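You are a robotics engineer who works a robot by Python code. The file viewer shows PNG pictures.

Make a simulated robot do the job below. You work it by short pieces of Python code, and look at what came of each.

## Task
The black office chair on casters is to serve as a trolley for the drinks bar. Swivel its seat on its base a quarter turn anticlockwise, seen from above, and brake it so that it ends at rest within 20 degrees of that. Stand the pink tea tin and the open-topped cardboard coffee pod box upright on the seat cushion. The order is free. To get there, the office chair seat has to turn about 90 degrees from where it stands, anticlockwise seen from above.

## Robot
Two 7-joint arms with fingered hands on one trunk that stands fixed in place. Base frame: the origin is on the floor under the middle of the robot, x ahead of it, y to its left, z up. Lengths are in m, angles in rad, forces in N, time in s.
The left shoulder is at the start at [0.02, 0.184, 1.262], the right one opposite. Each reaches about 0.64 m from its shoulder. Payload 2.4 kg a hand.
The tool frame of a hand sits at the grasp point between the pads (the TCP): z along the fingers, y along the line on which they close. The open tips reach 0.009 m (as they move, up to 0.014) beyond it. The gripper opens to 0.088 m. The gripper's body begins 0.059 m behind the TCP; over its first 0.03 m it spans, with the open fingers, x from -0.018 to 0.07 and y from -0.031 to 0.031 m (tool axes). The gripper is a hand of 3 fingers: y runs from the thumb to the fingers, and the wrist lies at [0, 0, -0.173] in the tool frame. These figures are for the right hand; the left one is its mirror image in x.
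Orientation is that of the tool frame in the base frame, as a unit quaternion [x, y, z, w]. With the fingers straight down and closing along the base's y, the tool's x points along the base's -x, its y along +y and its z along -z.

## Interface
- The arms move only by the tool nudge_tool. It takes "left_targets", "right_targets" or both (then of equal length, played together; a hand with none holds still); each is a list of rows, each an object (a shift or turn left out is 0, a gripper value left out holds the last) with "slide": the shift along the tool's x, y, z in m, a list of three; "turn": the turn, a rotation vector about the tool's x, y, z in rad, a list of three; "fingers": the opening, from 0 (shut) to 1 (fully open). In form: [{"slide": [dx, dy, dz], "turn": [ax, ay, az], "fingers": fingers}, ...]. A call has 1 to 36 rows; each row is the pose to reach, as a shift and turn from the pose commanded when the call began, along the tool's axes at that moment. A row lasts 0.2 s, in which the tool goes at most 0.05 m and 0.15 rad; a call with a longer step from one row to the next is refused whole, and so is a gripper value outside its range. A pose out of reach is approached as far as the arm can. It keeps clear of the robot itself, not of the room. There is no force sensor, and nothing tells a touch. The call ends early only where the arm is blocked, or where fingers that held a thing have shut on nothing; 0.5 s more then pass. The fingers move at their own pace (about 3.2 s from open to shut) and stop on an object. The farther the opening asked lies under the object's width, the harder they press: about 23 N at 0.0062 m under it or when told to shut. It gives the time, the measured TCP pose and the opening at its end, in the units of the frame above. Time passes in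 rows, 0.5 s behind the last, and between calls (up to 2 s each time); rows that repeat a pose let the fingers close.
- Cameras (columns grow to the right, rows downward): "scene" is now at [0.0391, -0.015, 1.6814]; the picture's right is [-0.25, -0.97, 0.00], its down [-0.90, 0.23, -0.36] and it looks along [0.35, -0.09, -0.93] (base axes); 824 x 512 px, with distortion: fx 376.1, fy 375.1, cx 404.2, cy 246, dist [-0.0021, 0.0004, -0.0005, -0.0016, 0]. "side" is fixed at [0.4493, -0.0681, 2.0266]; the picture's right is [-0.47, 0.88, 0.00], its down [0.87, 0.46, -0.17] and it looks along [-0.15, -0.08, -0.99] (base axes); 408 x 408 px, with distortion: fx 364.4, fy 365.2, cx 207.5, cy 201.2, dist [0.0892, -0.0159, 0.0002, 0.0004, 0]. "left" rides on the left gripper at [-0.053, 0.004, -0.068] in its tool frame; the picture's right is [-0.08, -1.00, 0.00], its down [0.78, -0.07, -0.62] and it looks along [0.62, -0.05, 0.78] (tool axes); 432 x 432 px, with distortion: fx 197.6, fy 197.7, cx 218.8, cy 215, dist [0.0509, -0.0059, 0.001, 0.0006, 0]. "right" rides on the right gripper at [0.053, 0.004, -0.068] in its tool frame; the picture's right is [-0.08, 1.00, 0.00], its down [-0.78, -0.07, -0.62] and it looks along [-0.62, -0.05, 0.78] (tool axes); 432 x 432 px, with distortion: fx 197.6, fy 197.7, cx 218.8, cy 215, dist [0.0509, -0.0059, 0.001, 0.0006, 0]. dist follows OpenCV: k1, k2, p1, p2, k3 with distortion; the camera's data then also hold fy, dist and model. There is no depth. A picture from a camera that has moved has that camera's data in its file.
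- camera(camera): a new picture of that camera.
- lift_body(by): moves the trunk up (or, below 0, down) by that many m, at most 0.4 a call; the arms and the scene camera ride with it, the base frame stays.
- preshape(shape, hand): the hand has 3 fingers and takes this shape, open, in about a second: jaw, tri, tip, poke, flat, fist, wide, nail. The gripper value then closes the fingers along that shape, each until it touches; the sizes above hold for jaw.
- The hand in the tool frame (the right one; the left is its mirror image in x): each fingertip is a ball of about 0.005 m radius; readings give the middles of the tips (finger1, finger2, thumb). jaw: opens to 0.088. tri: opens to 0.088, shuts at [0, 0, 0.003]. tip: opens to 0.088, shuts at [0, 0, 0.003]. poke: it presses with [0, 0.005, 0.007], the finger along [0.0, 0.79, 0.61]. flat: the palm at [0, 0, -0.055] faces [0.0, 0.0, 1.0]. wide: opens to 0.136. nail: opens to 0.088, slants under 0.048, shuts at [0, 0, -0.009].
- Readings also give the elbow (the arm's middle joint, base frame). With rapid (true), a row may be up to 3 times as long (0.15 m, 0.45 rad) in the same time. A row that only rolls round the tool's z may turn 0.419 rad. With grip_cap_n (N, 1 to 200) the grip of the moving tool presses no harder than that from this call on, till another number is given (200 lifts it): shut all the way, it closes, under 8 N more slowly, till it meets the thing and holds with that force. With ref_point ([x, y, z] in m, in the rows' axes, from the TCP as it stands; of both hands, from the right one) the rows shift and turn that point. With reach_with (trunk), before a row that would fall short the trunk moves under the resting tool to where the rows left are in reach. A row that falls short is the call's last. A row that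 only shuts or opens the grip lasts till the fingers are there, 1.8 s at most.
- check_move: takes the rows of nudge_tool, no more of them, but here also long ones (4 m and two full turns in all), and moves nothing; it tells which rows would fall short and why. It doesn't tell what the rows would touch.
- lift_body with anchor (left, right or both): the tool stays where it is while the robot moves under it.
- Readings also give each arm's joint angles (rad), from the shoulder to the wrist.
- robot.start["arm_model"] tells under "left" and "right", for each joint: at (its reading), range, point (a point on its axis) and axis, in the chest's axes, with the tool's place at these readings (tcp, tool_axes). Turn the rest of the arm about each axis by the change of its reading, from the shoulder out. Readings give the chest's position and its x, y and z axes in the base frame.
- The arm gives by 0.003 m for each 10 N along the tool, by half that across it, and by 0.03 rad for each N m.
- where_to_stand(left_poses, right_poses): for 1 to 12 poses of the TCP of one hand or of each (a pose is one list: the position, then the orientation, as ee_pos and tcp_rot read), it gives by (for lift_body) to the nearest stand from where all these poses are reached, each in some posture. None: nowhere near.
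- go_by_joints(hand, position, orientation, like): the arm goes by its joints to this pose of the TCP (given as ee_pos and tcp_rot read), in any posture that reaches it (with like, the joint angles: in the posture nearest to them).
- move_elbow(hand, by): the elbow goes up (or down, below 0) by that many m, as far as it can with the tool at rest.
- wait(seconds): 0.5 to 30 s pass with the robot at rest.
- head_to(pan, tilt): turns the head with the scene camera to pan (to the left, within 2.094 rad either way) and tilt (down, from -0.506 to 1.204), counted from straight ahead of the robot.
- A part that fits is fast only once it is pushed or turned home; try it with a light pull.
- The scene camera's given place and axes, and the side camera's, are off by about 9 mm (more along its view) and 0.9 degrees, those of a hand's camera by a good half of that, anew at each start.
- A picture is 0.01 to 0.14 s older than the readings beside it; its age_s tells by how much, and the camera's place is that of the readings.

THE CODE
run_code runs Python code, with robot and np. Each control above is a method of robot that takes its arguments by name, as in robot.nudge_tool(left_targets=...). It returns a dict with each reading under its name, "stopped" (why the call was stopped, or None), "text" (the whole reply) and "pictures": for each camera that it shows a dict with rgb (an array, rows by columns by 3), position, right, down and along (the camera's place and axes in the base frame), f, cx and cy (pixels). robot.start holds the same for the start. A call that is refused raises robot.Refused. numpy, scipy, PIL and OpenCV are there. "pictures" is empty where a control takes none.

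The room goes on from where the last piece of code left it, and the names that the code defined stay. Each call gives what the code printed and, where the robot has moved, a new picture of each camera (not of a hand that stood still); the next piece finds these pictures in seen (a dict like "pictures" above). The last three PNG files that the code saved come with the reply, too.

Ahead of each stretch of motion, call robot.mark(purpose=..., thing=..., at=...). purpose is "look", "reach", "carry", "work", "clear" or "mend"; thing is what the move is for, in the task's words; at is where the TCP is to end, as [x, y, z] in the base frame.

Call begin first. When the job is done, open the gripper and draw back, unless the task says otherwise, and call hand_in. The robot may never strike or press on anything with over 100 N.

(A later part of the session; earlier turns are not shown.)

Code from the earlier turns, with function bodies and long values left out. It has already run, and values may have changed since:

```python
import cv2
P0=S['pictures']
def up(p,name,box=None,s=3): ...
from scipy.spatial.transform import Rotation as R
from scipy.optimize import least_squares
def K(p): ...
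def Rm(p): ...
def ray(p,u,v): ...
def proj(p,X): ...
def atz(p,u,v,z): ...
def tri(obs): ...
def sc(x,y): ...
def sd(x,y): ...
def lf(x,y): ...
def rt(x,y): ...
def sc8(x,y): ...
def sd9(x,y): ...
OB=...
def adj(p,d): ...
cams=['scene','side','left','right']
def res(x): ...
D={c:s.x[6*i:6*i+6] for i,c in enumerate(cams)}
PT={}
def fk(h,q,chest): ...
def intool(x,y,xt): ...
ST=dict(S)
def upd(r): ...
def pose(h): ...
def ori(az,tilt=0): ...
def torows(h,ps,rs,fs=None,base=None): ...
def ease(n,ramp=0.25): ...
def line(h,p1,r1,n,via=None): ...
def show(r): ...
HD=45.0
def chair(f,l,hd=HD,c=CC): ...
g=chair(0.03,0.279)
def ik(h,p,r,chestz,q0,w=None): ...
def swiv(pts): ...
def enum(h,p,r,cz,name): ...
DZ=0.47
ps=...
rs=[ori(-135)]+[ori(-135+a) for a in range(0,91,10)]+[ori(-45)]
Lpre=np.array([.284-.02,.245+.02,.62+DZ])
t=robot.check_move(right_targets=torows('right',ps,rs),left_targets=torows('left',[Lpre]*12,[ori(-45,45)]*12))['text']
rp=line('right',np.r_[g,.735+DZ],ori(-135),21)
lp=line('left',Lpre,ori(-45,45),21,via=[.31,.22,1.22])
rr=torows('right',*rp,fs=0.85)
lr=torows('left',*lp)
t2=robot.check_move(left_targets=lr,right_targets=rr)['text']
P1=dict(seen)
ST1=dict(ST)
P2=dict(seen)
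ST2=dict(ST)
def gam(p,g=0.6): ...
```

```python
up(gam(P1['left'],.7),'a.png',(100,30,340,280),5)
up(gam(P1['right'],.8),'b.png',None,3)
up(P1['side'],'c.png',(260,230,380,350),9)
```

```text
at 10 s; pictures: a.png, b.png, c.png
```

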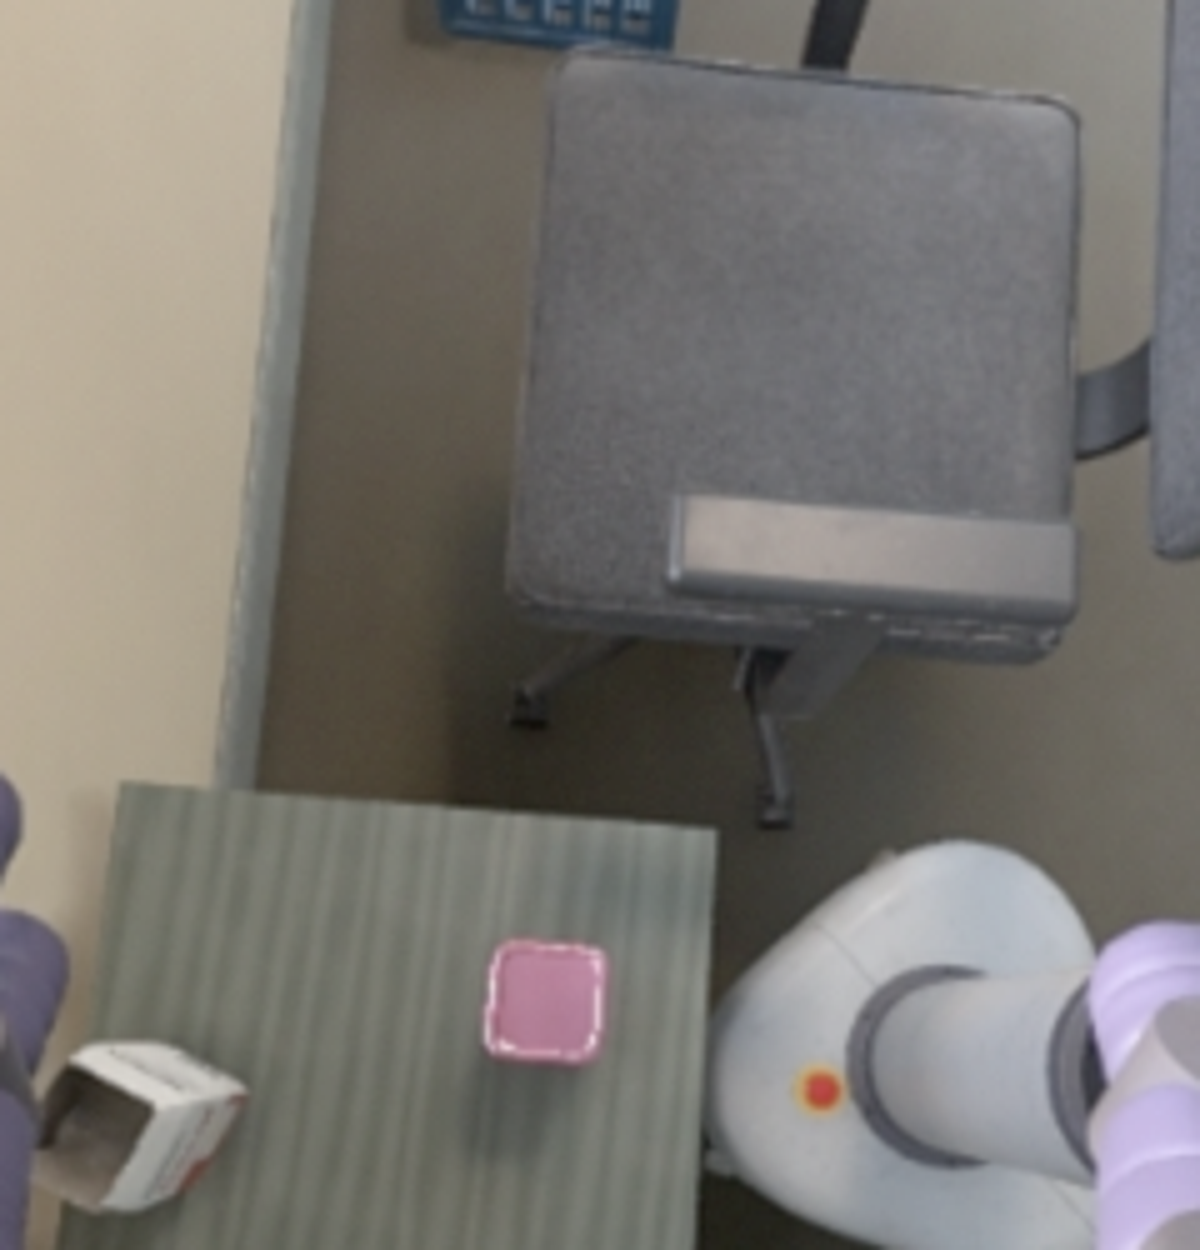

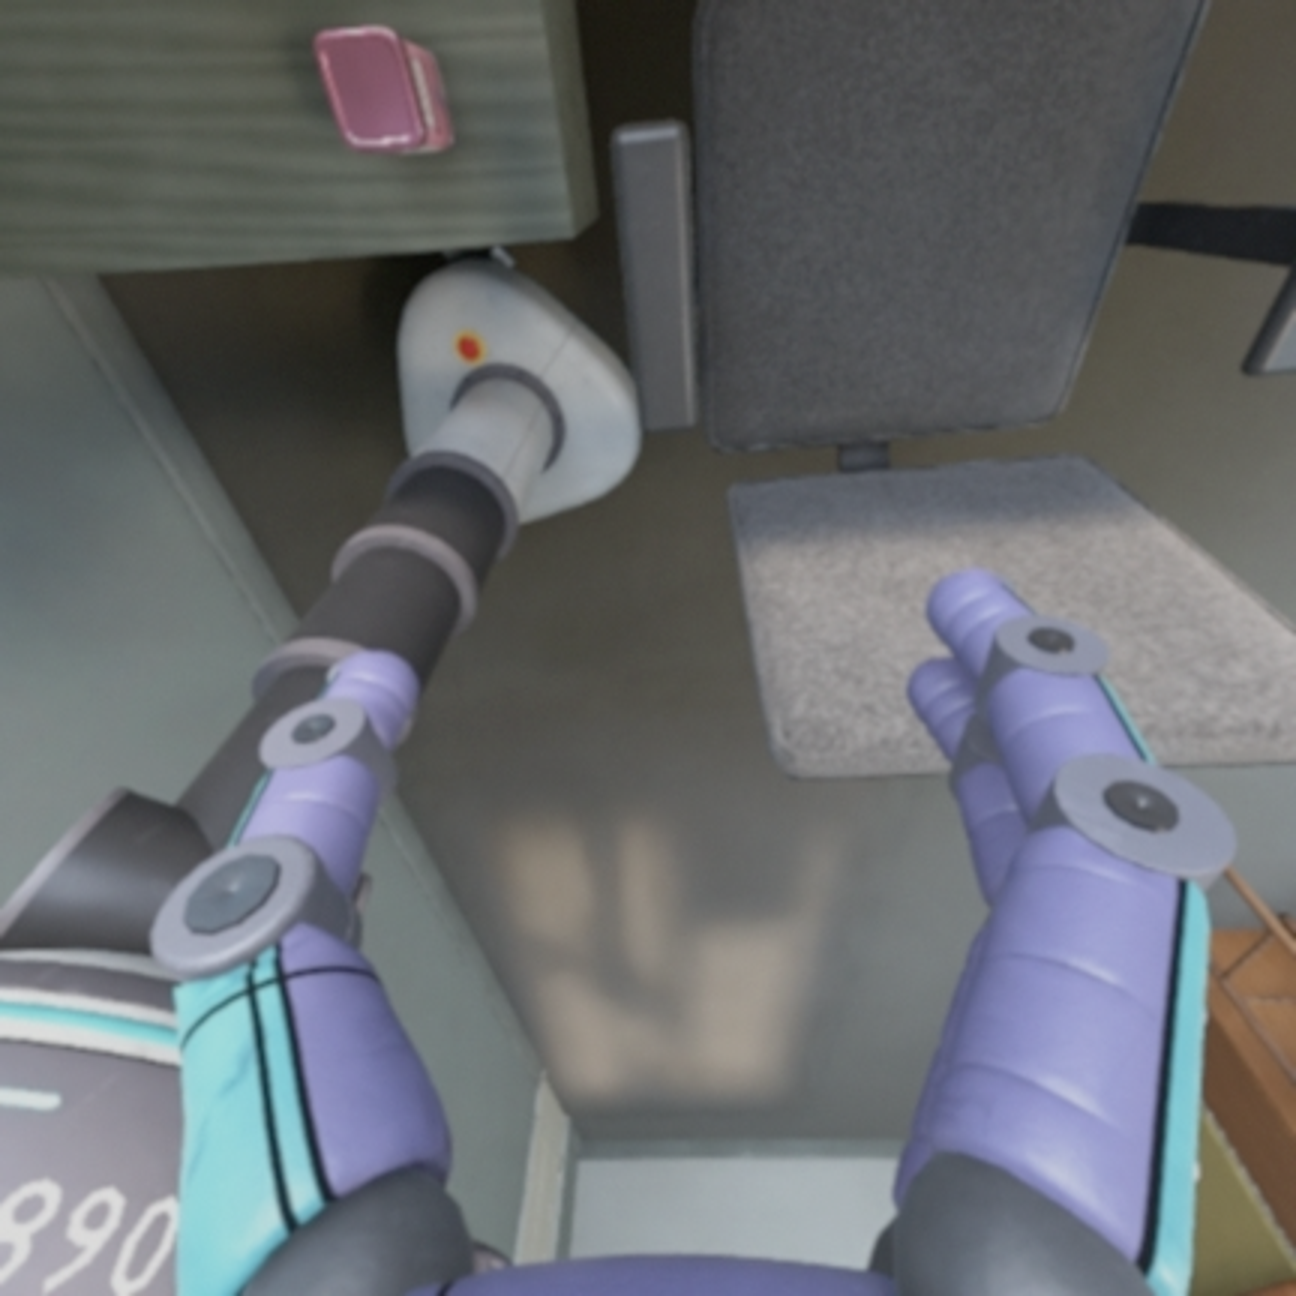

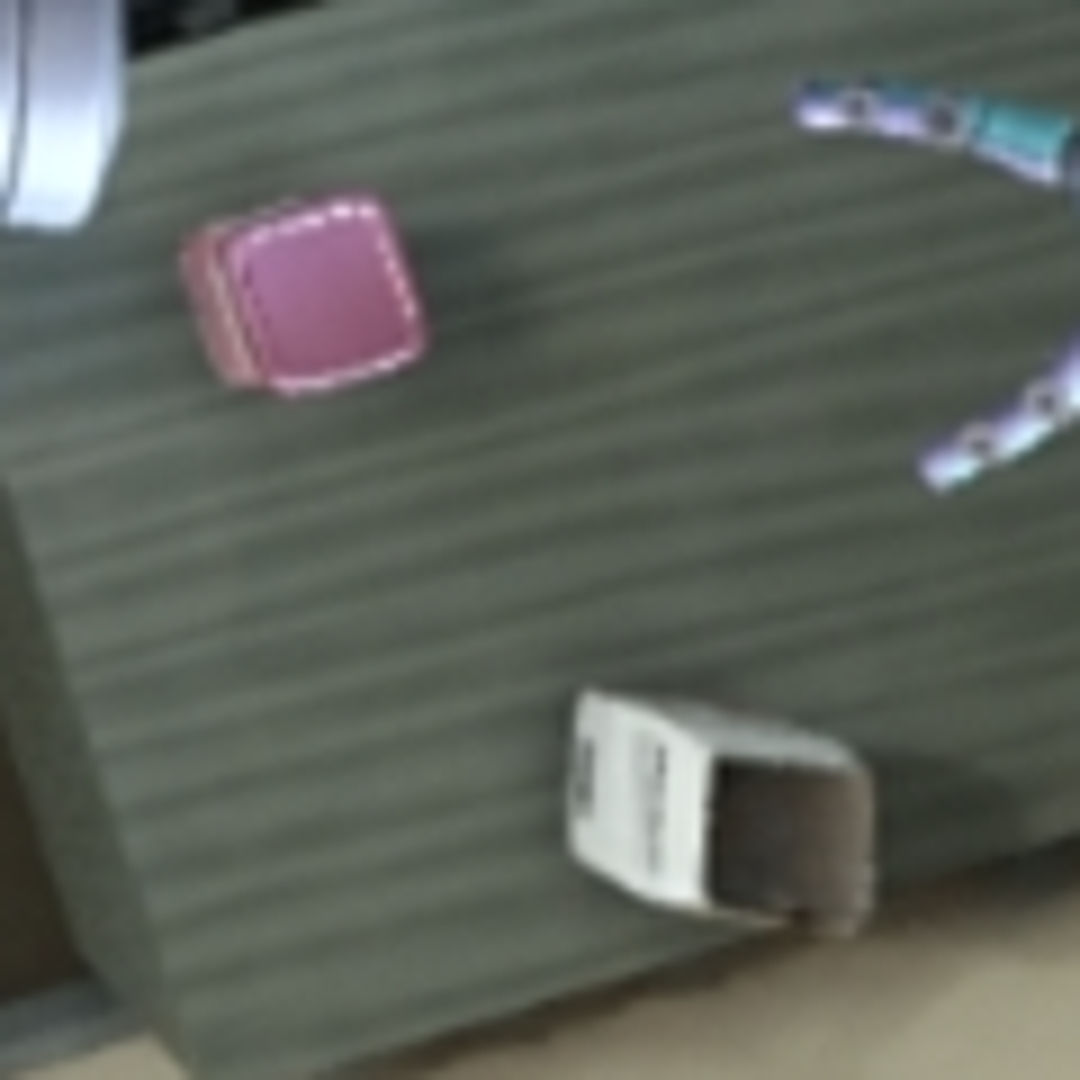

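```python
PICS={('0',c):P0[c] for c in cams}; PICS.update({('1',c):P1[c] for c in cams}); PICS.update({('2',c):P2[c] for c in cams})
def mk(t,c,ox,oy,s): return lambda x,y:((t,c),ox+(x+.5)/s-.5,oy+(y+.5)/s-.5)
l2=mk('2','left',150,0,5); r2=mk('2','right',0,0,3); s2=mk('2','scene',80,170,4); l1=mk('1','left',100,30,5); r1=mk('1','right',0,0,3); d1=mk('1','side',260,230,9)
O={k:[(('0',c),u,v) for c,u,v in o] for k,o in OB.items() if k not in('sFR','sFL','sRL','bkCushFar')}
O['cabNear']+=[l2(648,759),r2(503,291),s2(1090,494),l1(716,829),r1(574,237)]
O['cabFar']+=[s2(517,151),l1(120,782),(('2','left'),26.7,127)]
O['tinTop']+=[l2(311,1092),s2(702,561),l1(546,1002),r1(371,88)]
O['estop']=[l2(796,1281),r2(369,439),l1(821,1091),r1(469,348),(('0','left'),)+lf(619,401)[1:],(('0','side'),)+sd(826,622)[1:]]
O['boxA']+=[s2(222,447),l1(155,1105)]; O['boxB']+=[s2(188,359),l1(75,1062)]; O['boxC']+=[s2(65,428)]; O['boxD']+=[s2(98,520),l1(100,1210)]
O['boxA0']=[(('0',c),u,v) for c,u,v in [sc8(543,405),sd9(580,692),lf(328,123)]]+[l1(249,1095),s2(407,528)]
O['leg1']=[l2(263,655),l1(523,692),s2(1118,288)]
O['leg2']=[l2(664,812),l1(777,795),s2(1372,570)]
O['nFI']+=[r2(722,42),r1(682,126),l1(678,496)]; O['nFO']+=[r2(528,62),r1(618,133),l1(674,578),s2(982,135)]
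O['nRI']+=[r2(727,706),r1(693,424),l1(1072,525),s2(1433,280)]; O['nRO']+=[r2(622,712),r1(644,428),l1(1072,606),s2(1385,355)]
def tips(st,h): return np.array(st[h+'_ee_pos'])+R.from_quat(st[h+'_tcp_rot']).apply(st[h+'_fingertips'])
FIX=[(tips(ST1,'left')[2],d1(812,107)),(tips(ST2,'left')[2],s2(616,563)),(tips(ST2,'left')[0],s2(432,428)),(tips(ST2,'right')[2],s2(1046,83))]
def adjc(p,d):
    q=dict(p); M=Rm(p); q['position']=np.array(p['position'])+M.T@d[:3]; M2=(M.T@R.from_rotvec(d[3:]).as_matrix()).T
    q['right'],q['down'],q['along']=M2; return q
def BA():
    global D,PT
    keys=list(O)
    def res(x):
        C={k:adjc(p,x[6*cams.index(k[1]):][:6]) for k,p in PICS.items()}
        X=x[24:].reshape(-1,3); r=[]
        for i,c in enumerate(cams):
            s=1 if i<2 else .6
            r+=list(x[6*i:6*i+3]/(.006*s))+list(x[6*i+3:6*i+6]/(.012*s))
        for k,Xk in zip(keys,X):
            for c,u,v in O[k]: r+=list((proj(C[c],Xk)[0]-[u,v])/0.8)
        for Xk,(c,u,v) in FIX: r+=list((proj(C[c],Xk)[0]-[u,v])/1.2)
        return np.array(r)
    x0=np.r_[np.zeros(24),np.concatenate([tri([(PICS[c],u,v) for c,u,v in O[k]])[0] for k in keys])]
    s=least_squares(res,x0,loss='soft_l1',x_scale=0.01,max_nfev=40)
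    print(s.x[:24].reshape(4,6).round(4),s.fun[-2*len(FIX):].round(1)); D={c:s.x[6*i:6*i+6] for i,c in enumerate(cams)}
    PT={}
    for k,Xk in zip(keys,s.x[24:].reshape(-1,3)):
        PT[k]=Xk; print(k,Xk.round(4),[round(float(np.linalg.norm(proj(cam(c),Xk)[0]-[u,v])),1) for c,u,v in O[k]])
def cam(k): return adjc(PICS[k],D[k[1]])
def T(*obs): return tri([(cam(c),u,v) for c,u,v in obs])
def Z(o,z): return atz(cam(o[0]),o[1],o[2],z).round(4)
BA()
print('seat FL piping',T(l2(258,222),l1(520,597)),'RL',T(l2(1385,325),l1(1055,636),r2(752,610),r1(716,445)))
for z in(.13,.15,.17,.19): print('hub',z,Z(l2(597,430),z))
for z in (.07,.08,.09): print([Z(l2(*p),z) for p in[(263,655),(664,812),(915,505)]])
```

```text
[[-0.0009  0.0041 -0.0027  0.0222 -0.0104 -0.0075]
 [ 0.0001 -0.0014  0.0029 -0.0026  0.0024  0.0011]
 [-0.0004 -0.0009  0.0079  0.0099 -0.0002 -0.0098]
 [-0.0008 -0.0052  0.0027  0.0106 -0.003  -0.0047]] [ 0.5 -0.3 -1.5  0.1 -0.1 -0.5  1.  -0.1]
nFI [0.4396 0.022  0.657 ] [0.1, 0.6, 0.6, 0.7, 0.1, 0.9, 0.8]
nFO [0.4059 0.0556 0.6597] [0.6, 0.8, 0.9, 1.1, 0.3, 0.7, 1.0, 0.5]
nRI [ 0.2844 -0.1331  0.6606] [0.7, 0.4, 0.6, 0.9, 1.1, 0.3, 0.4, 1.1]
nRO [ 0.2501 -0.0985  0.6636] [0.8, 0.4, 0.5, 1.0, 0.9, 0.4, 0.5, 1.8]
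fFO [ 0.8371 -0.3736  0.6627] [0.6, 0.2, 0.9]
fFI [ 0.8073 -0.3395  0.6536] [0.5, 0.2, 0.4]
fRO [ 0.6824 -0.5294  0.6585] [0.4, 0.8, 0.3]
fRI [ 0.6485 -0.4943  0.6547] [0.8, 0.5, 0.2]
cabFar [0.6194 0.3828 0.407 ] [0.5, 0.1, 0.6, 0.3, 0.3, 0.1]
cabNear [0.2983 0.057  0.4064] [0.3, 1.3, 3.3, 0.5, 0.6, 0.6, 0.4, 0.8]
boxA [0.3795 0.4643 0.5605] [0.5, 0.1, 0.2, 0.1, 0.7]
boxB [0.4354 0.4859 0.5556] [0.2, 0.3, 0.7, 0.2, 1.2]
boxC [0.4127 0.5469 0.5533] [0.2, 0.4, 0.7, 0.2]
boxD [0.354  0.5218 0.5621] [0.3, 0.6, 0.4, 0.4, 0.6]
tinTop [0.2793 0.2508 0.5136] [0.1, 0.2, 0.4, 0.2, 0.2, 0.5, 0.1]
crate [ 1.6366 -0.7621  0.1105] [0.2, 0.4]
crate2 [ 1.2984 -0.46    0.1804] [0.4, 0.8, 0.3]
bkShellFar [ 0.4712 -0.5863  0.947 ] [0.7, 0.5, 0.5]
bkShellNear [ 0.1937 -0.3134  0.9426] [0.2, 0.3]
estop [0.0598 0.104  0.2608] [0.3, 0.6, 0.5, 0.1, 0.2, 0.5]
boxA0 [0.3754 0.4569 0.4057] [0.5, 0.3, 0.4, 1.0, 0.3]
leg1 [0.5768 0.0271 0.0717] [0.2, 0.3, 0.3]
leg2 [ 0.2919 -0.1289  0.0548] [1.4, 1.3, 1.5]
seat FL piping (array([0.5201, 0.0672, 0.4586]), [array([-1.1, -0. ]), array([0.5, 0. ])]) RL (array([ 0.2408, -0.231 ,  0.4467]), [array([0.1, 1. ]), array([-0.7, -0.4]), array([-0.4,  0.8]), array([ 0.2, -0. ])])
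hub 0.13 [ 0.5269 -0.2401  0.13  ]
hub 0.15 [ 0.5186 -0.2241  0.15  ]
hub 0.17 [ 0.5104 -0.208   0.17  ]
hub 0.19 [ 0.5021 -0.1919  0.19  ]
[array([0.5771, 0.0268, 0.07  ]), array([ 0.2951, -0.1241,  0.07  ]), array([ 0.3491, -0.4379,  0.07  ])]
[array([0.5726, 0.0303, 0.08  ]), array([ 0.2946, -0.1184,  0.08  ]), array([ 0.3479, -0.4278,  0.08  ])]
[array([0.5681, 0.0339, 0.09  ]), array([ 0.2942, -0.1128,  0.09  ]), array([ 0.3466, -0.4176,  0.09  ])]
at 10 s; pictures: none, as the robot has not moved
```

```python
CC=np.array([0.537,-0.244])
def chair(f,l,hd=45.,c=None):
    c=CC if c is None else c
    a=np.radians(hd); return c+f*np.array([np.cos(a),np.sin(a)])+l*np.array([-np.sin(a),np.cos(a)])
g=chair(0.04,0.281); print(g)
robot.mark(purpose='reach',thing='office chair (near armrest)',at=[float(g[0]),float(g[1]),0.648])
r=upd(robot.lift_body(by=-0.072)); print(r['stopped'],r['right_ee_pos'],r['left_ee_pos'],r['chest position'])
rr=torows('right',*line('right',np.r_[g,.648],ori(-135),6))
show(upd(robot.nudge_tool(right_targets=rr)))
```

```text
[ 0.36658727 -0.01701872]
None [0.3692, -0.0166, 0.733] [0.2635, 0.2641, 0.6185] [0.0002, 0.0002, 0.7902]
time_s: 13.4
left_ee_pos: [0.2635, 0.2642, 0.618]
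left_tcp_rot: [0.354, 0.854, -0.146, 0.352]
left_opening: 0.0879
left_shape: jaw
left_fingertips: [[-0.0074, 0.0486, 0.0035], [0.0079, 0.0484, 0.0031], [0.0007, -0.0497, 0.0025]]
left_joint angles: [2.288, 2.03, 0.824, 2.313, 1.634, 0.997, -2.056]
left_elbow: [-0.0338, 0.406, 0.7181]
right_ee_pos: [0.3666, -0.0186, 0.6473]
right_tcp_rot: [0.923, 0.384, 0.003, -0.001]
right_opening: 0.0752
right_shape: jaw
right_fingertips: [[0.0076, 0.0417, 0.0044], [-0.0083, 0.042, 0.0045], [-0.0001, -0.0439, 0.0032]]
right_joint angles: [2.349, -0.244, 0.407, 1.412, -0.161, -0.916, 1.333]
right_elbow: [0.1981, -0.1141, 0.9358]
right joints allow a turn about the tool's z of: [1.92, -4.887]
trunk travel left (down, up): [-0.003, 0.827]
chest position: [0.0018, -0.0012, 0.7904]
chest axes: [[1.0, 0.0, -0.0002], [0.0, 1.0, -0.0001], [0.0002, 0.0001, 1.0]]
head pan, tilt: [-0.248, 1.201]
at 13 s; pictures: scene, right, left, side
```

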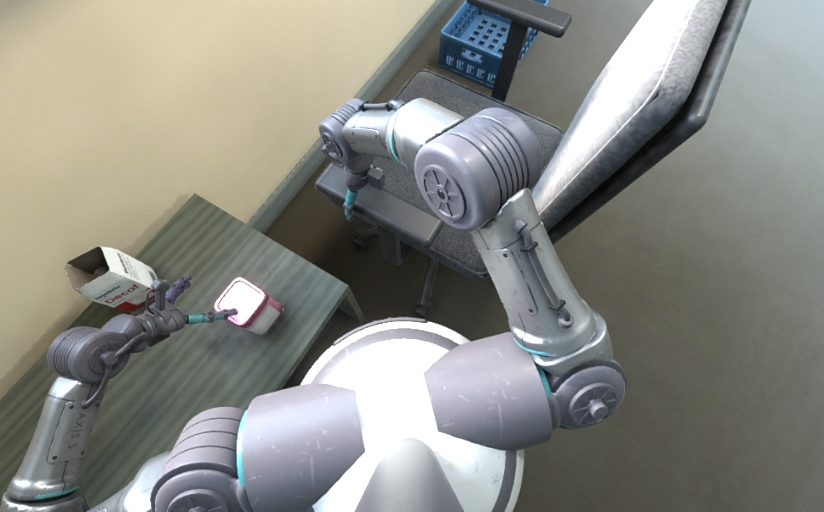

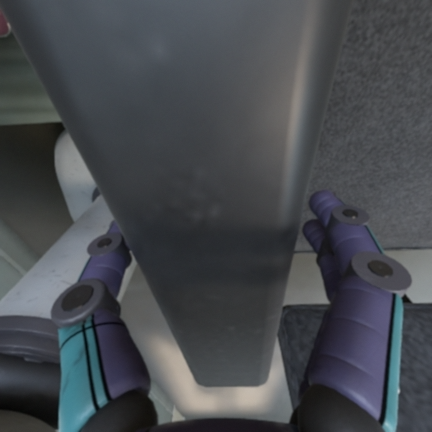

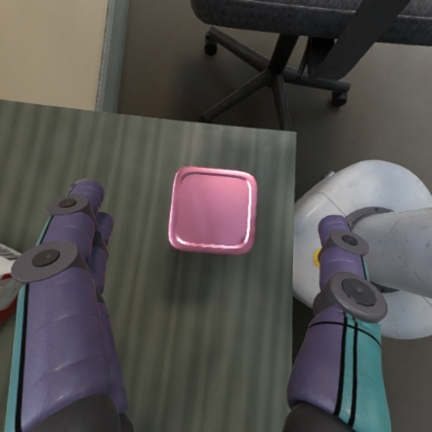

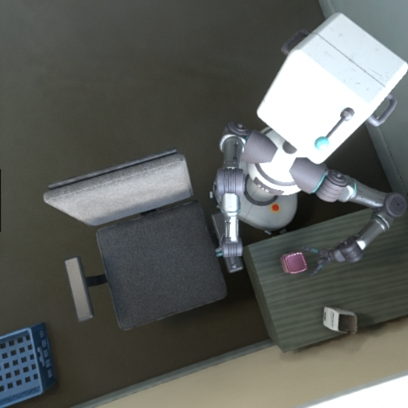

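```python
P3=dict(seen); ST3=dict(ST); PICS.update({('3',c):P3[c] for c in cams})
r=upd(robot.nudge_tool(right_targets=[{'fingers':0.45}],grip_cap_n=20)); show(r)
def arc(angs,c=None):
    c=np.r_[CC if c is None else c,0]; p0,r0=pose('right')
    Q=[R.from_euler('z',a,degrees=True) for a in angs]
    return [c+q.apply(p0-c) for q in Q],[q*r0 for q in Q]
rr=torows('right',*arc(90*ease(28,0.3)))
print(robot.check_move(right_targets=rr)['text'])
```

```text
time_s: 14.9
left_ee_pos: [0.2655, 0.2634, 0.6178]
left_tcp_rot: [0.354, 0.854, -0.146, 0.352]
left_opening: 0.0879
left_shape: jaw
left_fingertips: [[-0.0074, 0.0486, 0.0035], [0.0079, 0.0484, 0.0031], [0.0007, -0.0497, 0.0025]]
left_joint angles: [2.288, 2.03, 0.824, 2.313, 1.634, 0.997, -2.056]
left_elbow: [-0.0338, 0.406, 0.7181]
right_ee_pos: [0.3653, -0.0182, 0.6473]
right_tcp_rot: [0.923, 0.384, 0.003, -0.001]
right_opening: 0.0516
right_shape: jaw
right_fingertips: [[0.0081, 0.0306, 0.0042], [-0.0079, 0.0305, 0.0034], [0.0004, -0.0347, 0.0029]]
right_joint angles: [2.346, -0.244, 0.408, 1.414, -0.159, -0.913, 1.333]
right_elbow: [0.201, -0.1166, 0.9334]
right joints allow a turn about the tool's z of: [1.92, -4.887]
trunk travel left (down, up): [-0.003, 0.827]
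chest position: [0.0019, -0.0011, 0.7903]
chest axes: [[1.0, 0.0001, -0.0002], [-0.0001, 1.0, -0.0003], [0.0002, 0.0003, 1.0]]
head pan, tilt: [-0.248, 1.201]
every row is in reach
right fingertips at the last pose, as now bent (base frame): [[0.327, -0.39, 0.645], [0.338, -0.401, 0.645], [0.286, -0.441, 0.646]]
at 15 s; pictures: scene, right, side
```

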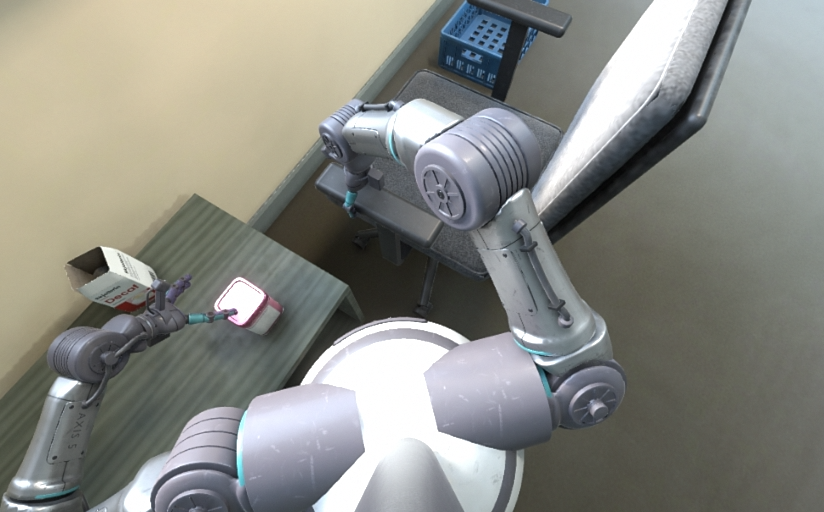

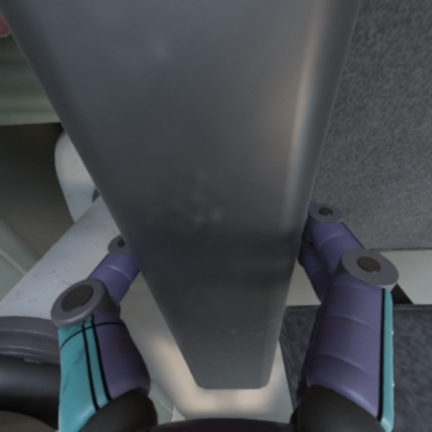

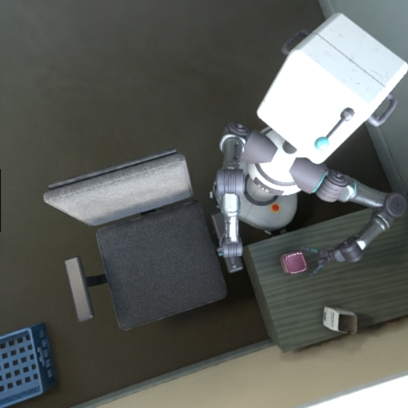

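```python
pp=arc(90*ease(28,0.3))
robot.mark(purpose='work',thing='office chair seat',at=[float(x) for x in pp[0][-1]])
r=upd(robot.nudge_tool(right_targets=torows('right',*pp))); show(r)
L4=robot.camera(camera='left')['pictures']['left']
a=np.hstack([gam(P3['left'])['rgb'][:160,170:400],gam(L4)['rgb'][:160,170:400]]); up({'rgb':a},'a.png',None,3)
```

```text
time_s: 20.8
left_ee_pos: [0.264, 0.2626, 0.6181]
left_tcp_rot: [0.355, 0.854, -0.145, 0.352]
left_opening: 0.0879
left_shape: jaw
left_fingertips: [[-0.0074, 0.0486, 0.0035], [0.0079, 0.0484, 0.0031], [0.0007, -0.0497, 0.0025]]
left_joint angles: [2.288, 2.03, 0.824, 2.313, 1.634, 0.997, -2.056]
left_elbow: [-0.0338, 0.406, 0.7181]
right_ee_pos: [0.308, -0.4184, 0.646]
right_tcp_rot: [0.38, 0.925, 0.001, -0.004]
right_opening: 0.0485
right_shape: jaw
right_fingertips: [[0.0087, 0.0279, 0.0025], [-0.0072, 0.0281, 0.0027], [-0.0003, -0.037, 0.0021]]
right_joint angles: [2.667, 0.962, -0.016, 1.489, -0.918, -1.14, -0.876]
right_elbow: [0.1071, -0.3825, 0.8974]
right joints allow a turn about the tool's z of: [5.061, -2.269]
trunk travel left (down, up): [-0.003, 0.827]
chest position: [0.0018, -0.0003, 0.7896]
chest axes: [[1.0, -0.0002, 0.0004], [0.0002, 1.0, 0.0007], [-0.0004, -0.0007, 1.0]]
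head pan, tilt: [-0.248, 1.201]
at 21 s; pictures: scene, right, side, a.png
```

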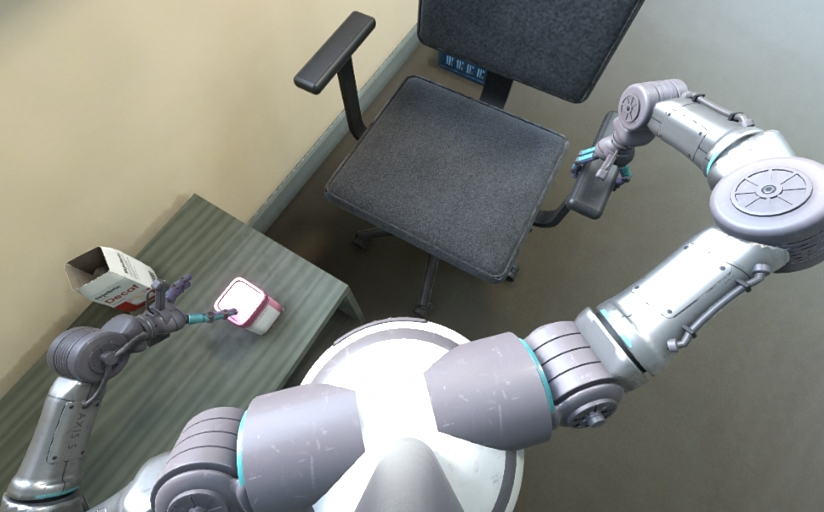

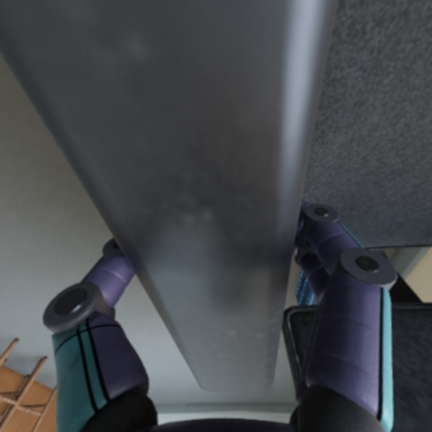

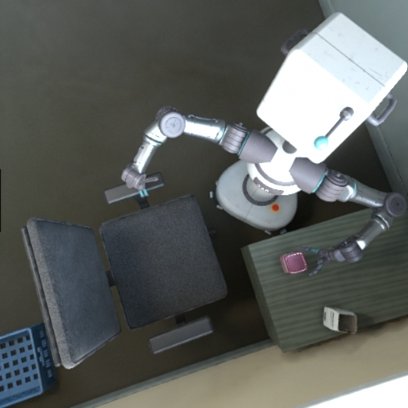

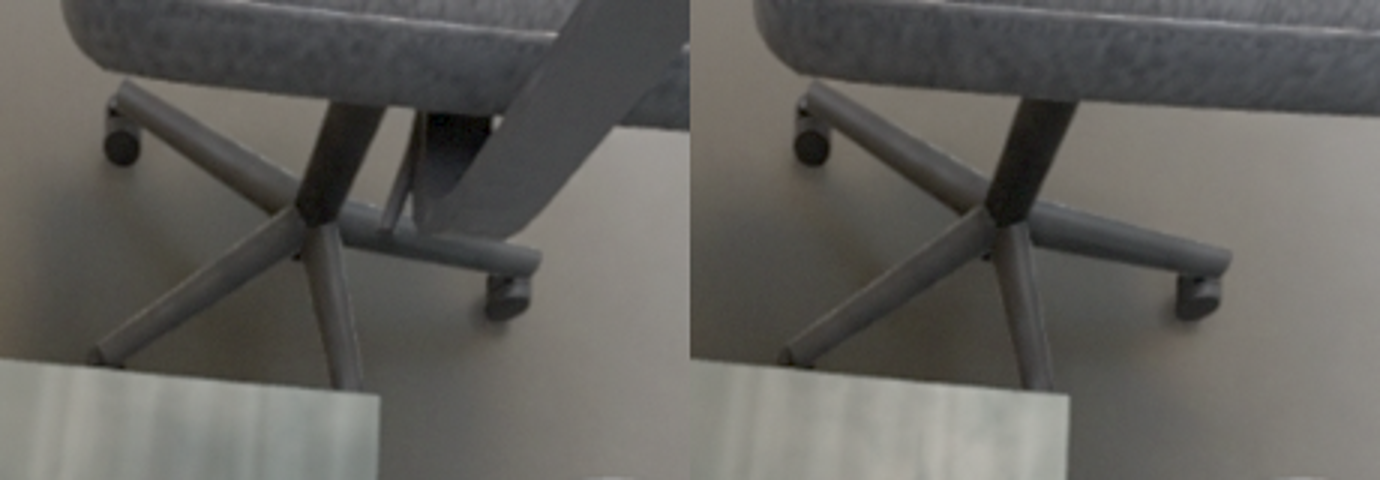

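```python
p0,r0=pose('right'); pe=p0+[-.01,0,.10]
robot.mark(purpose='clear',thing='office chair',at=[float(x) for x in pe])
rr=[{'fingers':0.9}]+torows('right',*line('right',pe,r0,6),fs=1.0)
r=upd(robot.nudge_tool(right_targets=rr)); print(r['stopped'],r['right_ee_pos'],r['right_opening'])
P4={c:robot.camera(camera=c)['pictures'][c] for c in cams}; PICS.update({('4',c):P4[c] for c in cams}); ST4=dict(ST)
up(P4['left'],'a.png',(150,140,280,270),8)
up(P4['scene'],'b.png',(50,230,300,350),6)
up(gam(P4['scene'],.7),'c.png',(280,0,640,300),4)
```

```text
None [0.3008, -0.4148, 0.7496] 0.0875
at 24 s; pictures: scene, right, side, a.png, b.png, c.png
```

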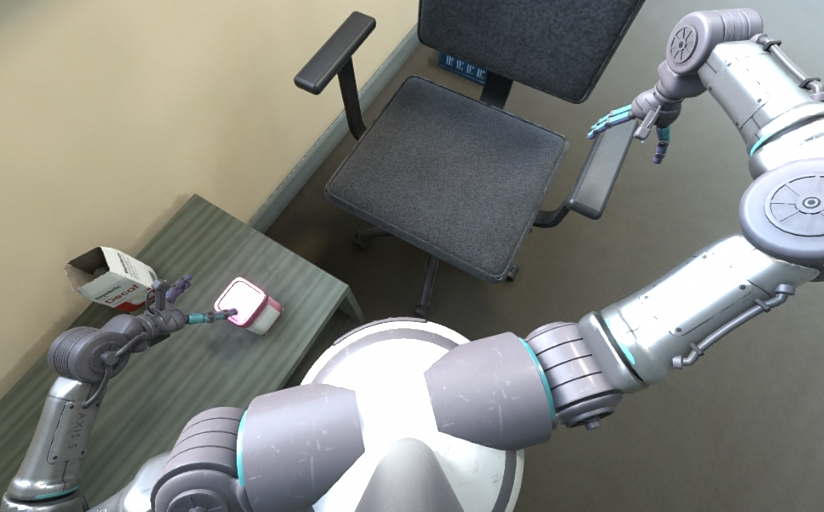

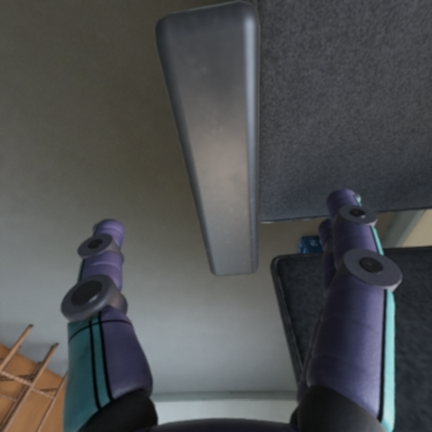

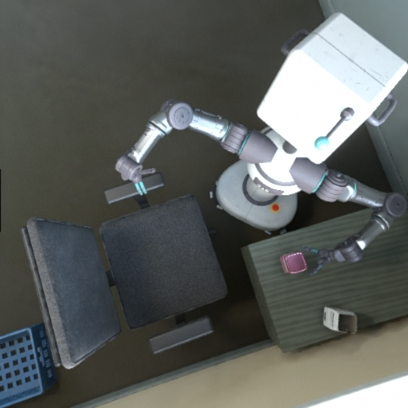

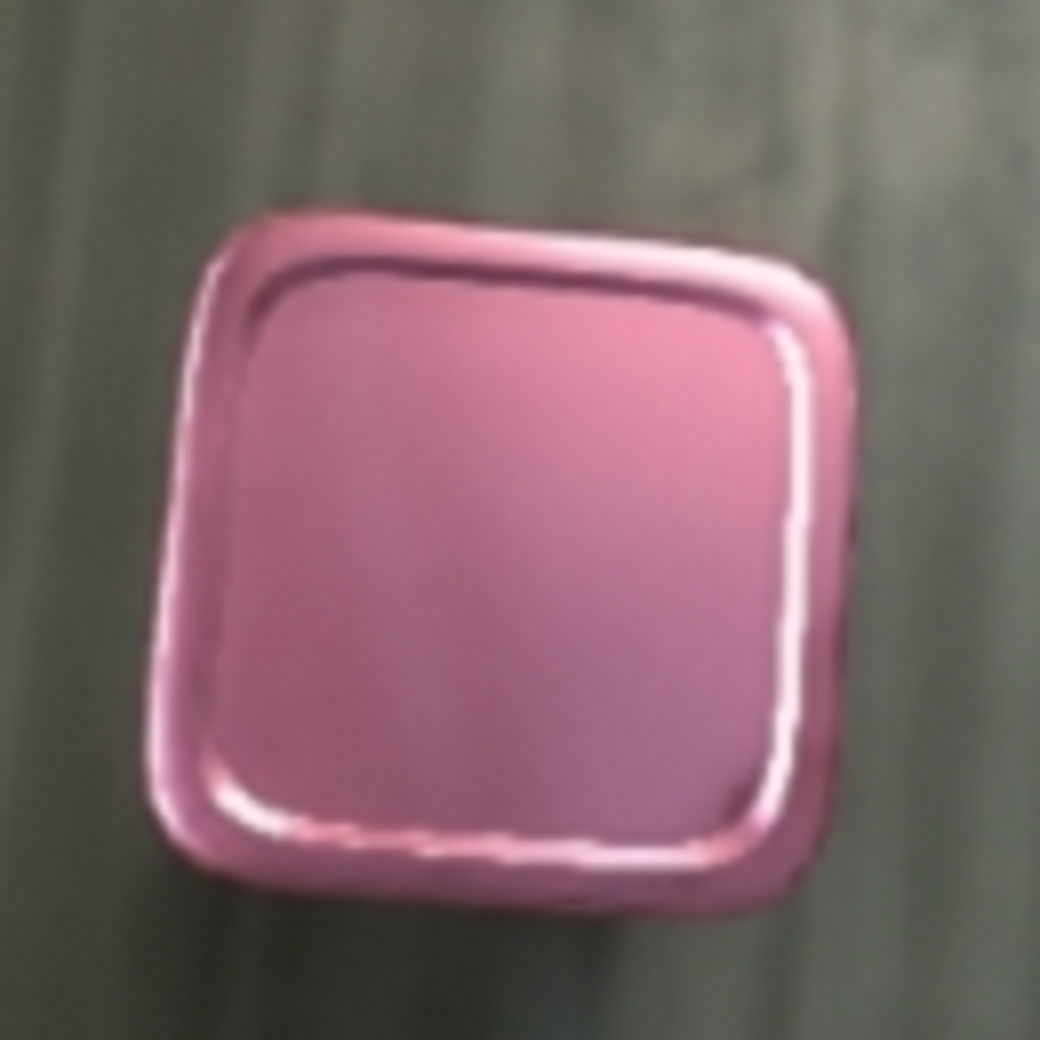

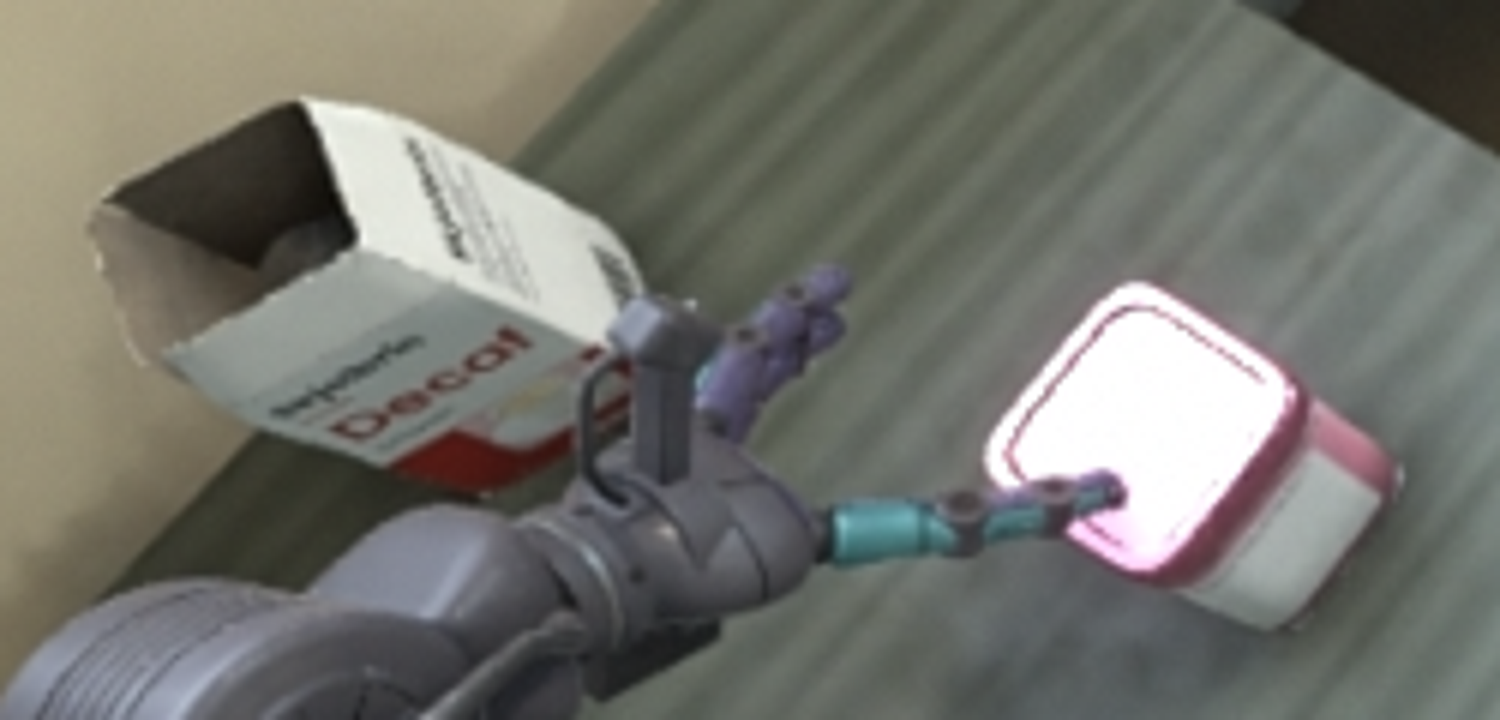

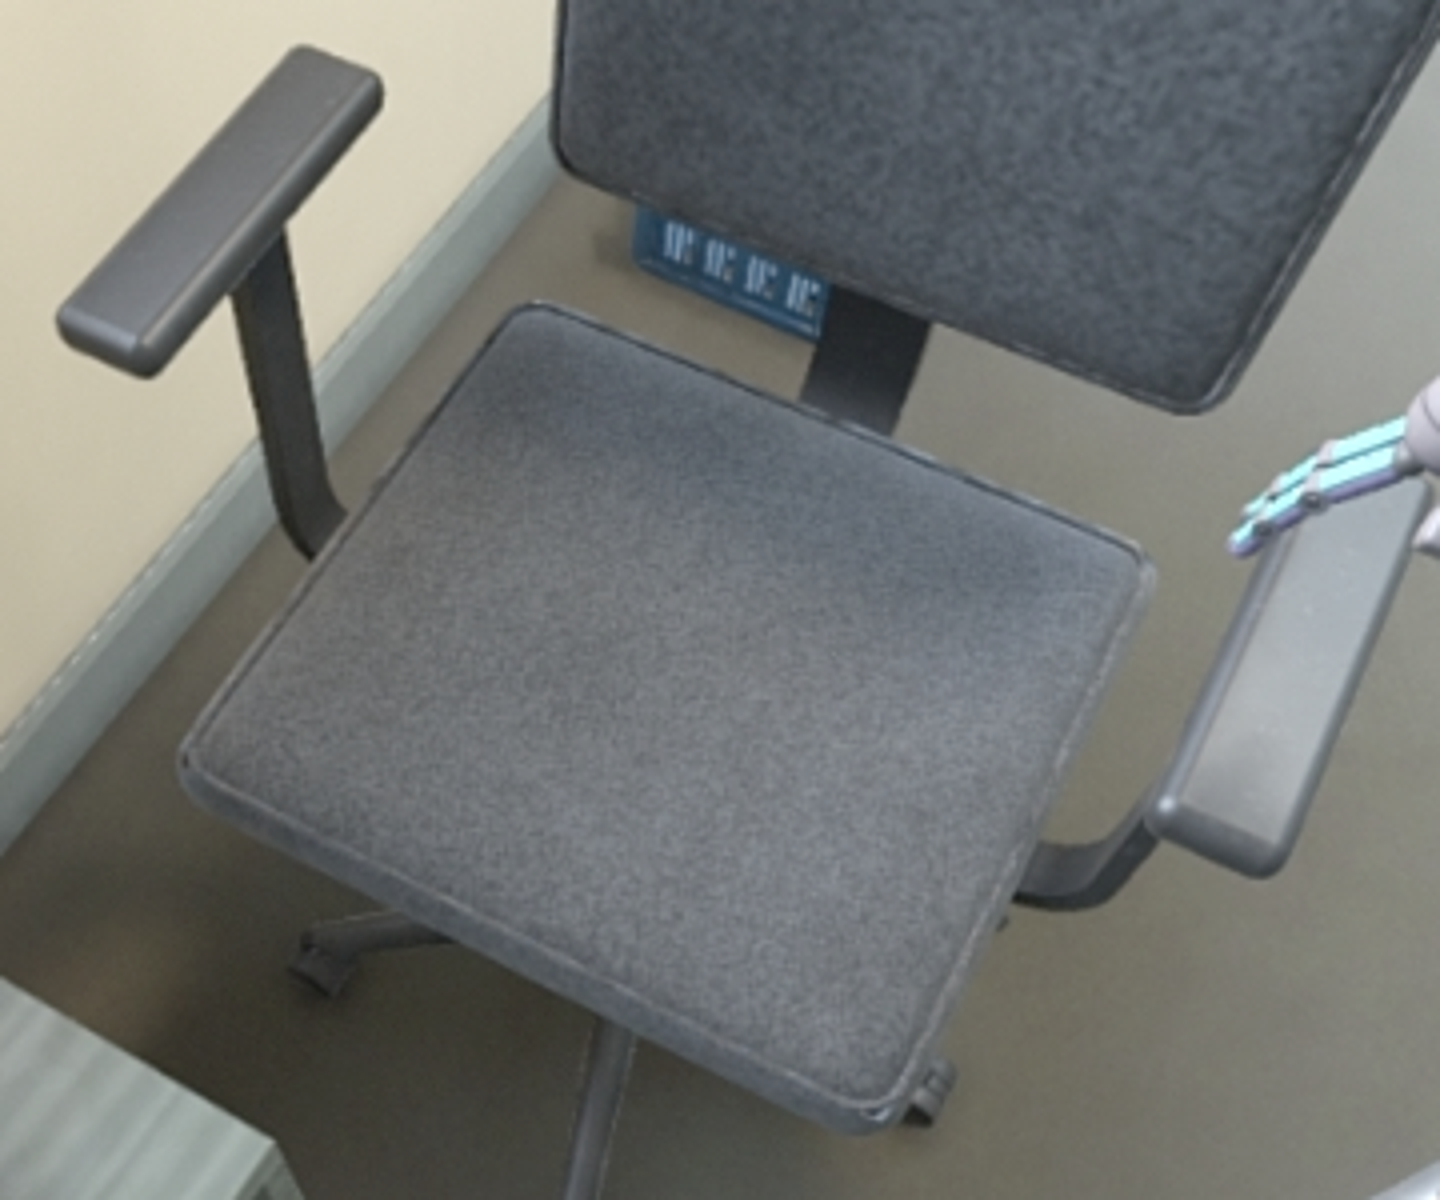

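```python
l4=mk('4','left',150,140,8); s4=mk('4','scene',50,230,6); c4=mk('4','scene',280,0,4)
for z in(.508,.514):
    E={k:[Z(l4(*p),z) for p in v] for k,v in dict(L=[(185,350),(146,750)],R=[(858,400),(836,780)],T=[(350,208),(720,243)],B=[(300,895),(690,916)]).items()}
    m={k:np.mean(v,0) for k,v in E.items()}
    u=np.array([.7071,.7071,0]); v=np.array([-.7071,.7071,0])
    print(z,'w',(m['L']-m['R'])@u,(m['B']-m['T'])@v,'c',(u*((m['L']+m['R'])@u)+v*((m['B']+m['T'])@v))/2,[np.degrees(np.arctan2(*(e[1]-e[0])[1::-1])).round(1) for e in E.values()])
print(T(l4(508,555),s4(1140,425),l2(311,1092),s2(702,561)))
from scipy.ndimage import gaussian_filter,map_coordinates
def patch(p,c,z,h=0.04,st=0.001):
    a=np.arange(-h,h,st); X,Y=np.meshgrid(a+c[0],a+c[1]); uv=proj(p,np.c_[X.ravel(),Y.ravel(),np.full(X.size,z)])
    im=p['rgb'].mean(2); w=map_coordinates(im,[uv[:,1],uv[:,0]],order=1).reshape(X.shape)
    return (gaussian_filter(w,1)-gaussian_filter(w,5)).astype(np.float32)
def match(pa,pb,c,z=.455):
    A=patch(pa,c,z,.03); B=patch(pb,c,z,.055); M=cv2.matchTemplate(B,A,cv2.TM_CCOEFF_NORMED); _,mx,_,loc=cv2.minMaxLoc(M)
    d=(np.array(loc)-25)*.001
    t=tri([(pa,*proj(pa,np.r_[c,z])[0]),(pb,*proj(pb,np.r_[c+d,z])[0])])
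    return round(mx,2),d.round(3),t[0]
for f,l in[(.12,.17),(.12,.10),(.12,.03),(.05,.17),(.05,.1),(.05,.0),(-.05,.15),(-.05,.05),(-.12,.17)]:
    print(f,l,match(cam(('4','right')),cam(('4','scene')),chair(f,l,135)),match(cam(('3','right')),cam(('2','right')),chair(f,l,45)))
for f,l in[(.12,.17),(.05,.17),(.12,.1),(.05,.1)]:
    print(f,l,match(cam(('2','right')),cam(('2','left')),chair(f,l,45)))
def tochair(p,hd=135):
    a=np.radians(hd); d=np.array(p[:2])-CC; return np.round([d@[np.cos(a),np.sin(a)],d@[-np.sin(a),np.cos(a)]],3)
print([tochair(Z(c4(*p),.45)) for p in[(230,795),(820,1098),(930,1040),(215,715),(580,315),(1100,530)]])
```

```text
0.508 w 0.08184682500000001 0.08258928 c [0.27983213 0.24883273 0.        ] [np.float64(135.3), np.float64(134.3), np.float64(-135.4), np.float64(-134.3)]
0.514 w 0.07919519999999997 0.07997301000000002 c [0.27926964 0.24957021 0.        ] [np.float64(135.3), np.float64(134.4), np.float64(-135.3), np.float64(-134.4)]
(array([0.279 , 0.2506, 0.5182]), [array([-0. ,  0.5]), array([0.6, 0.3]), array([ 0.2, -0.2]), array([-0.6, -0.4])])
0.12 0.17 (0.29, array([ 0.003, -0.006]), array([ 0.3305, -0.2819,  0.465 ])) (0.93, array([0.019, 0.013]), array([ 0.5159, -0.0349,  0.4401]))
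0.12 0.1 (0.19, array([-0.014,  0.003]), array([ 0.3775, -0.2287,  0.4474])) (0.6, array([0.014, 0.02 ]), array([ 0.5469, -0.0709,  0.4795]))
0.12 0.03 (0.22, array([0.012, 0.009]), array([ 0.4415, -0.1733,  0.4456])) (1.0, array([-0.025, -0.025]), array([ 0.5635, -0.1276,  0.499 ]))
0.05 0.17 (0.76, array([ 0.003, -0.005]), array([ 0.3792, -0.3299,  0.4646])) (0.21, array([0.   , 0.002]), array([ 0.4507, -0.0839,  0.4656]))
0.05 0.1 (0.87, array([ 0.001, -0.005]), array([ 0.4275, -0.2815,  0.463 ])) (0.8, array([-0.001,  0.003]), array([ 0.4979, -0.1309,  0.4662]))
0.05 0.0 (0.28, array([ 0.   , -0.005]), array([ 0.4973, -0.2118,  0.4619])) (1.0, array([-0.025, -0.025]), array([ 0.5494, -0.2045,  0.478 ]))
-0.05 0.15 (0.81, array([ 0.001, -0.003]), array([ 0.4632, -0.3852,  0.4613])) (0.37, array([0.001, 0.002]), array([ 0.3964, -0.1679,  0.4622]))
-0.05 0.05 (0.85, array([ 0.   , -0.004]), array([ 0.5321, -0.3159,  0.4618])) (0.91, array([0.   , 0.003]), array([ 0.465 , -0.2365,  0.4623]))
-0.12 0.17 (0.84, array([0.002, 0.001]), array([ 0.5052, -0.45  ,  0.451 ])) (0.23, array([0.013, 0.   ]), array([ 0.3419, -0.198 ,  0.4699]))
0.12 0.17 (0.2, array([-0.024, -0.005]), array([ 0.4922, -0.0449,  0.45  ]))
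0.05 0.17 (0.25, array([ 0.005, -0.009]), array([ 0.4511, -0.0859,  0.4647]))
0.12 0.1 (0.06, array([-0.025, -0.004]), array([ 0.542 , -0.0948,  0.45  ]))
0.05 0.1 (0.1, array([-0.023,  0.02 ]), array([ 0.5032, -0.1514,  0.4261]))
[array([ 0.231, -0.172]), array([0.219, 0.203]), array([0.159, 0.239]), array([ 0.191, -0.211]), array([-0.193, -0.184]), array([-0.206,  0.184])]
at 24 s; pictures: none, as the robot has not moved
```

```python
TIN=np.array([.2793,.250])
robot.mark(purpose='reach',thing='pink tea tin',at=[.279,.250,.50])
r=upd(robot.preshape(shape='wide',hand='left')); print(r['left_opening'],r['left_fingertips'],r['left_ee_pos'])
for tl in(30,35,40,45):
  for f,l in[(.14,.04),(.125,.04),(.11,.04)]:
    pl=chair(f,l,135)
    ps=[np.r_[TIN,.50],np.r_[TIN,.62],np.r_[pl,.61],np.r_[pl,.555]]
    print(tl,f,l,robot.check_move(left_targets=torows('left',ps,[ori(-45,tl)]*4))['text'].split('\nleft fingertips')[0][:250])
```

```text
0.1348 [[-0.0073, 0.0718, -0.0122], [0.0072, 0.0722, -0.0116], [0.0002, -0.0727, -0.0141]] [0.2643, 0.263, 0.6178]
30 0.14 0.04 every row is in reach
30 0.125 0.04 left hand would fall short: row 3, 4 (row 3: joint 2 at its end (1 is at the shoulder); short by 0.006 m and 0.0 rad; no clear posture reaches the last pose from here; it does with the tool turned by [-0.367, -0.367, 0.0] rad about the base axes; wit
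30 0.11 0.04 left hand would fall short: row 3, 4 (row 3: joint 2 at its end (1 is at the shoulder); short by 0.022 m and 0.0 rad; no clear posture reaches the last pose from here; with reach_with the robot looks for a place from which the rows are in reach)
35 0.14 0.04 every row is in reach
35 0.125 0.04 every row is in reach
35 0.11 0.04 left hand would fall short: row 3, 4 (row 3: joint 2 at its end (1 is at the shoulder); short by 0.009 m and 0.0 rad; no clear posture reaches the last pose from here; with reach_with the robot looks for a place from which the rows are in reach)
40 0.14 0.04 every row is in reach
40 0.125 0.04 every row is in reach
40 0.11 0.04 left hand would fall short: row 4 (row 4: joint 2 at its end (1 is at the shoulder); short by 0.016 m and 0.0 rad; no clear posture reaches the last pose from here; with reach_with the robot looks for a place from which the rows are in reach)
45 0.14 0.04 every row is in reach
45 0.125 0.04 every row is in reach
45 0.11 0.04 every row is in reach
at 25 s; pictures: scene, left, side
```

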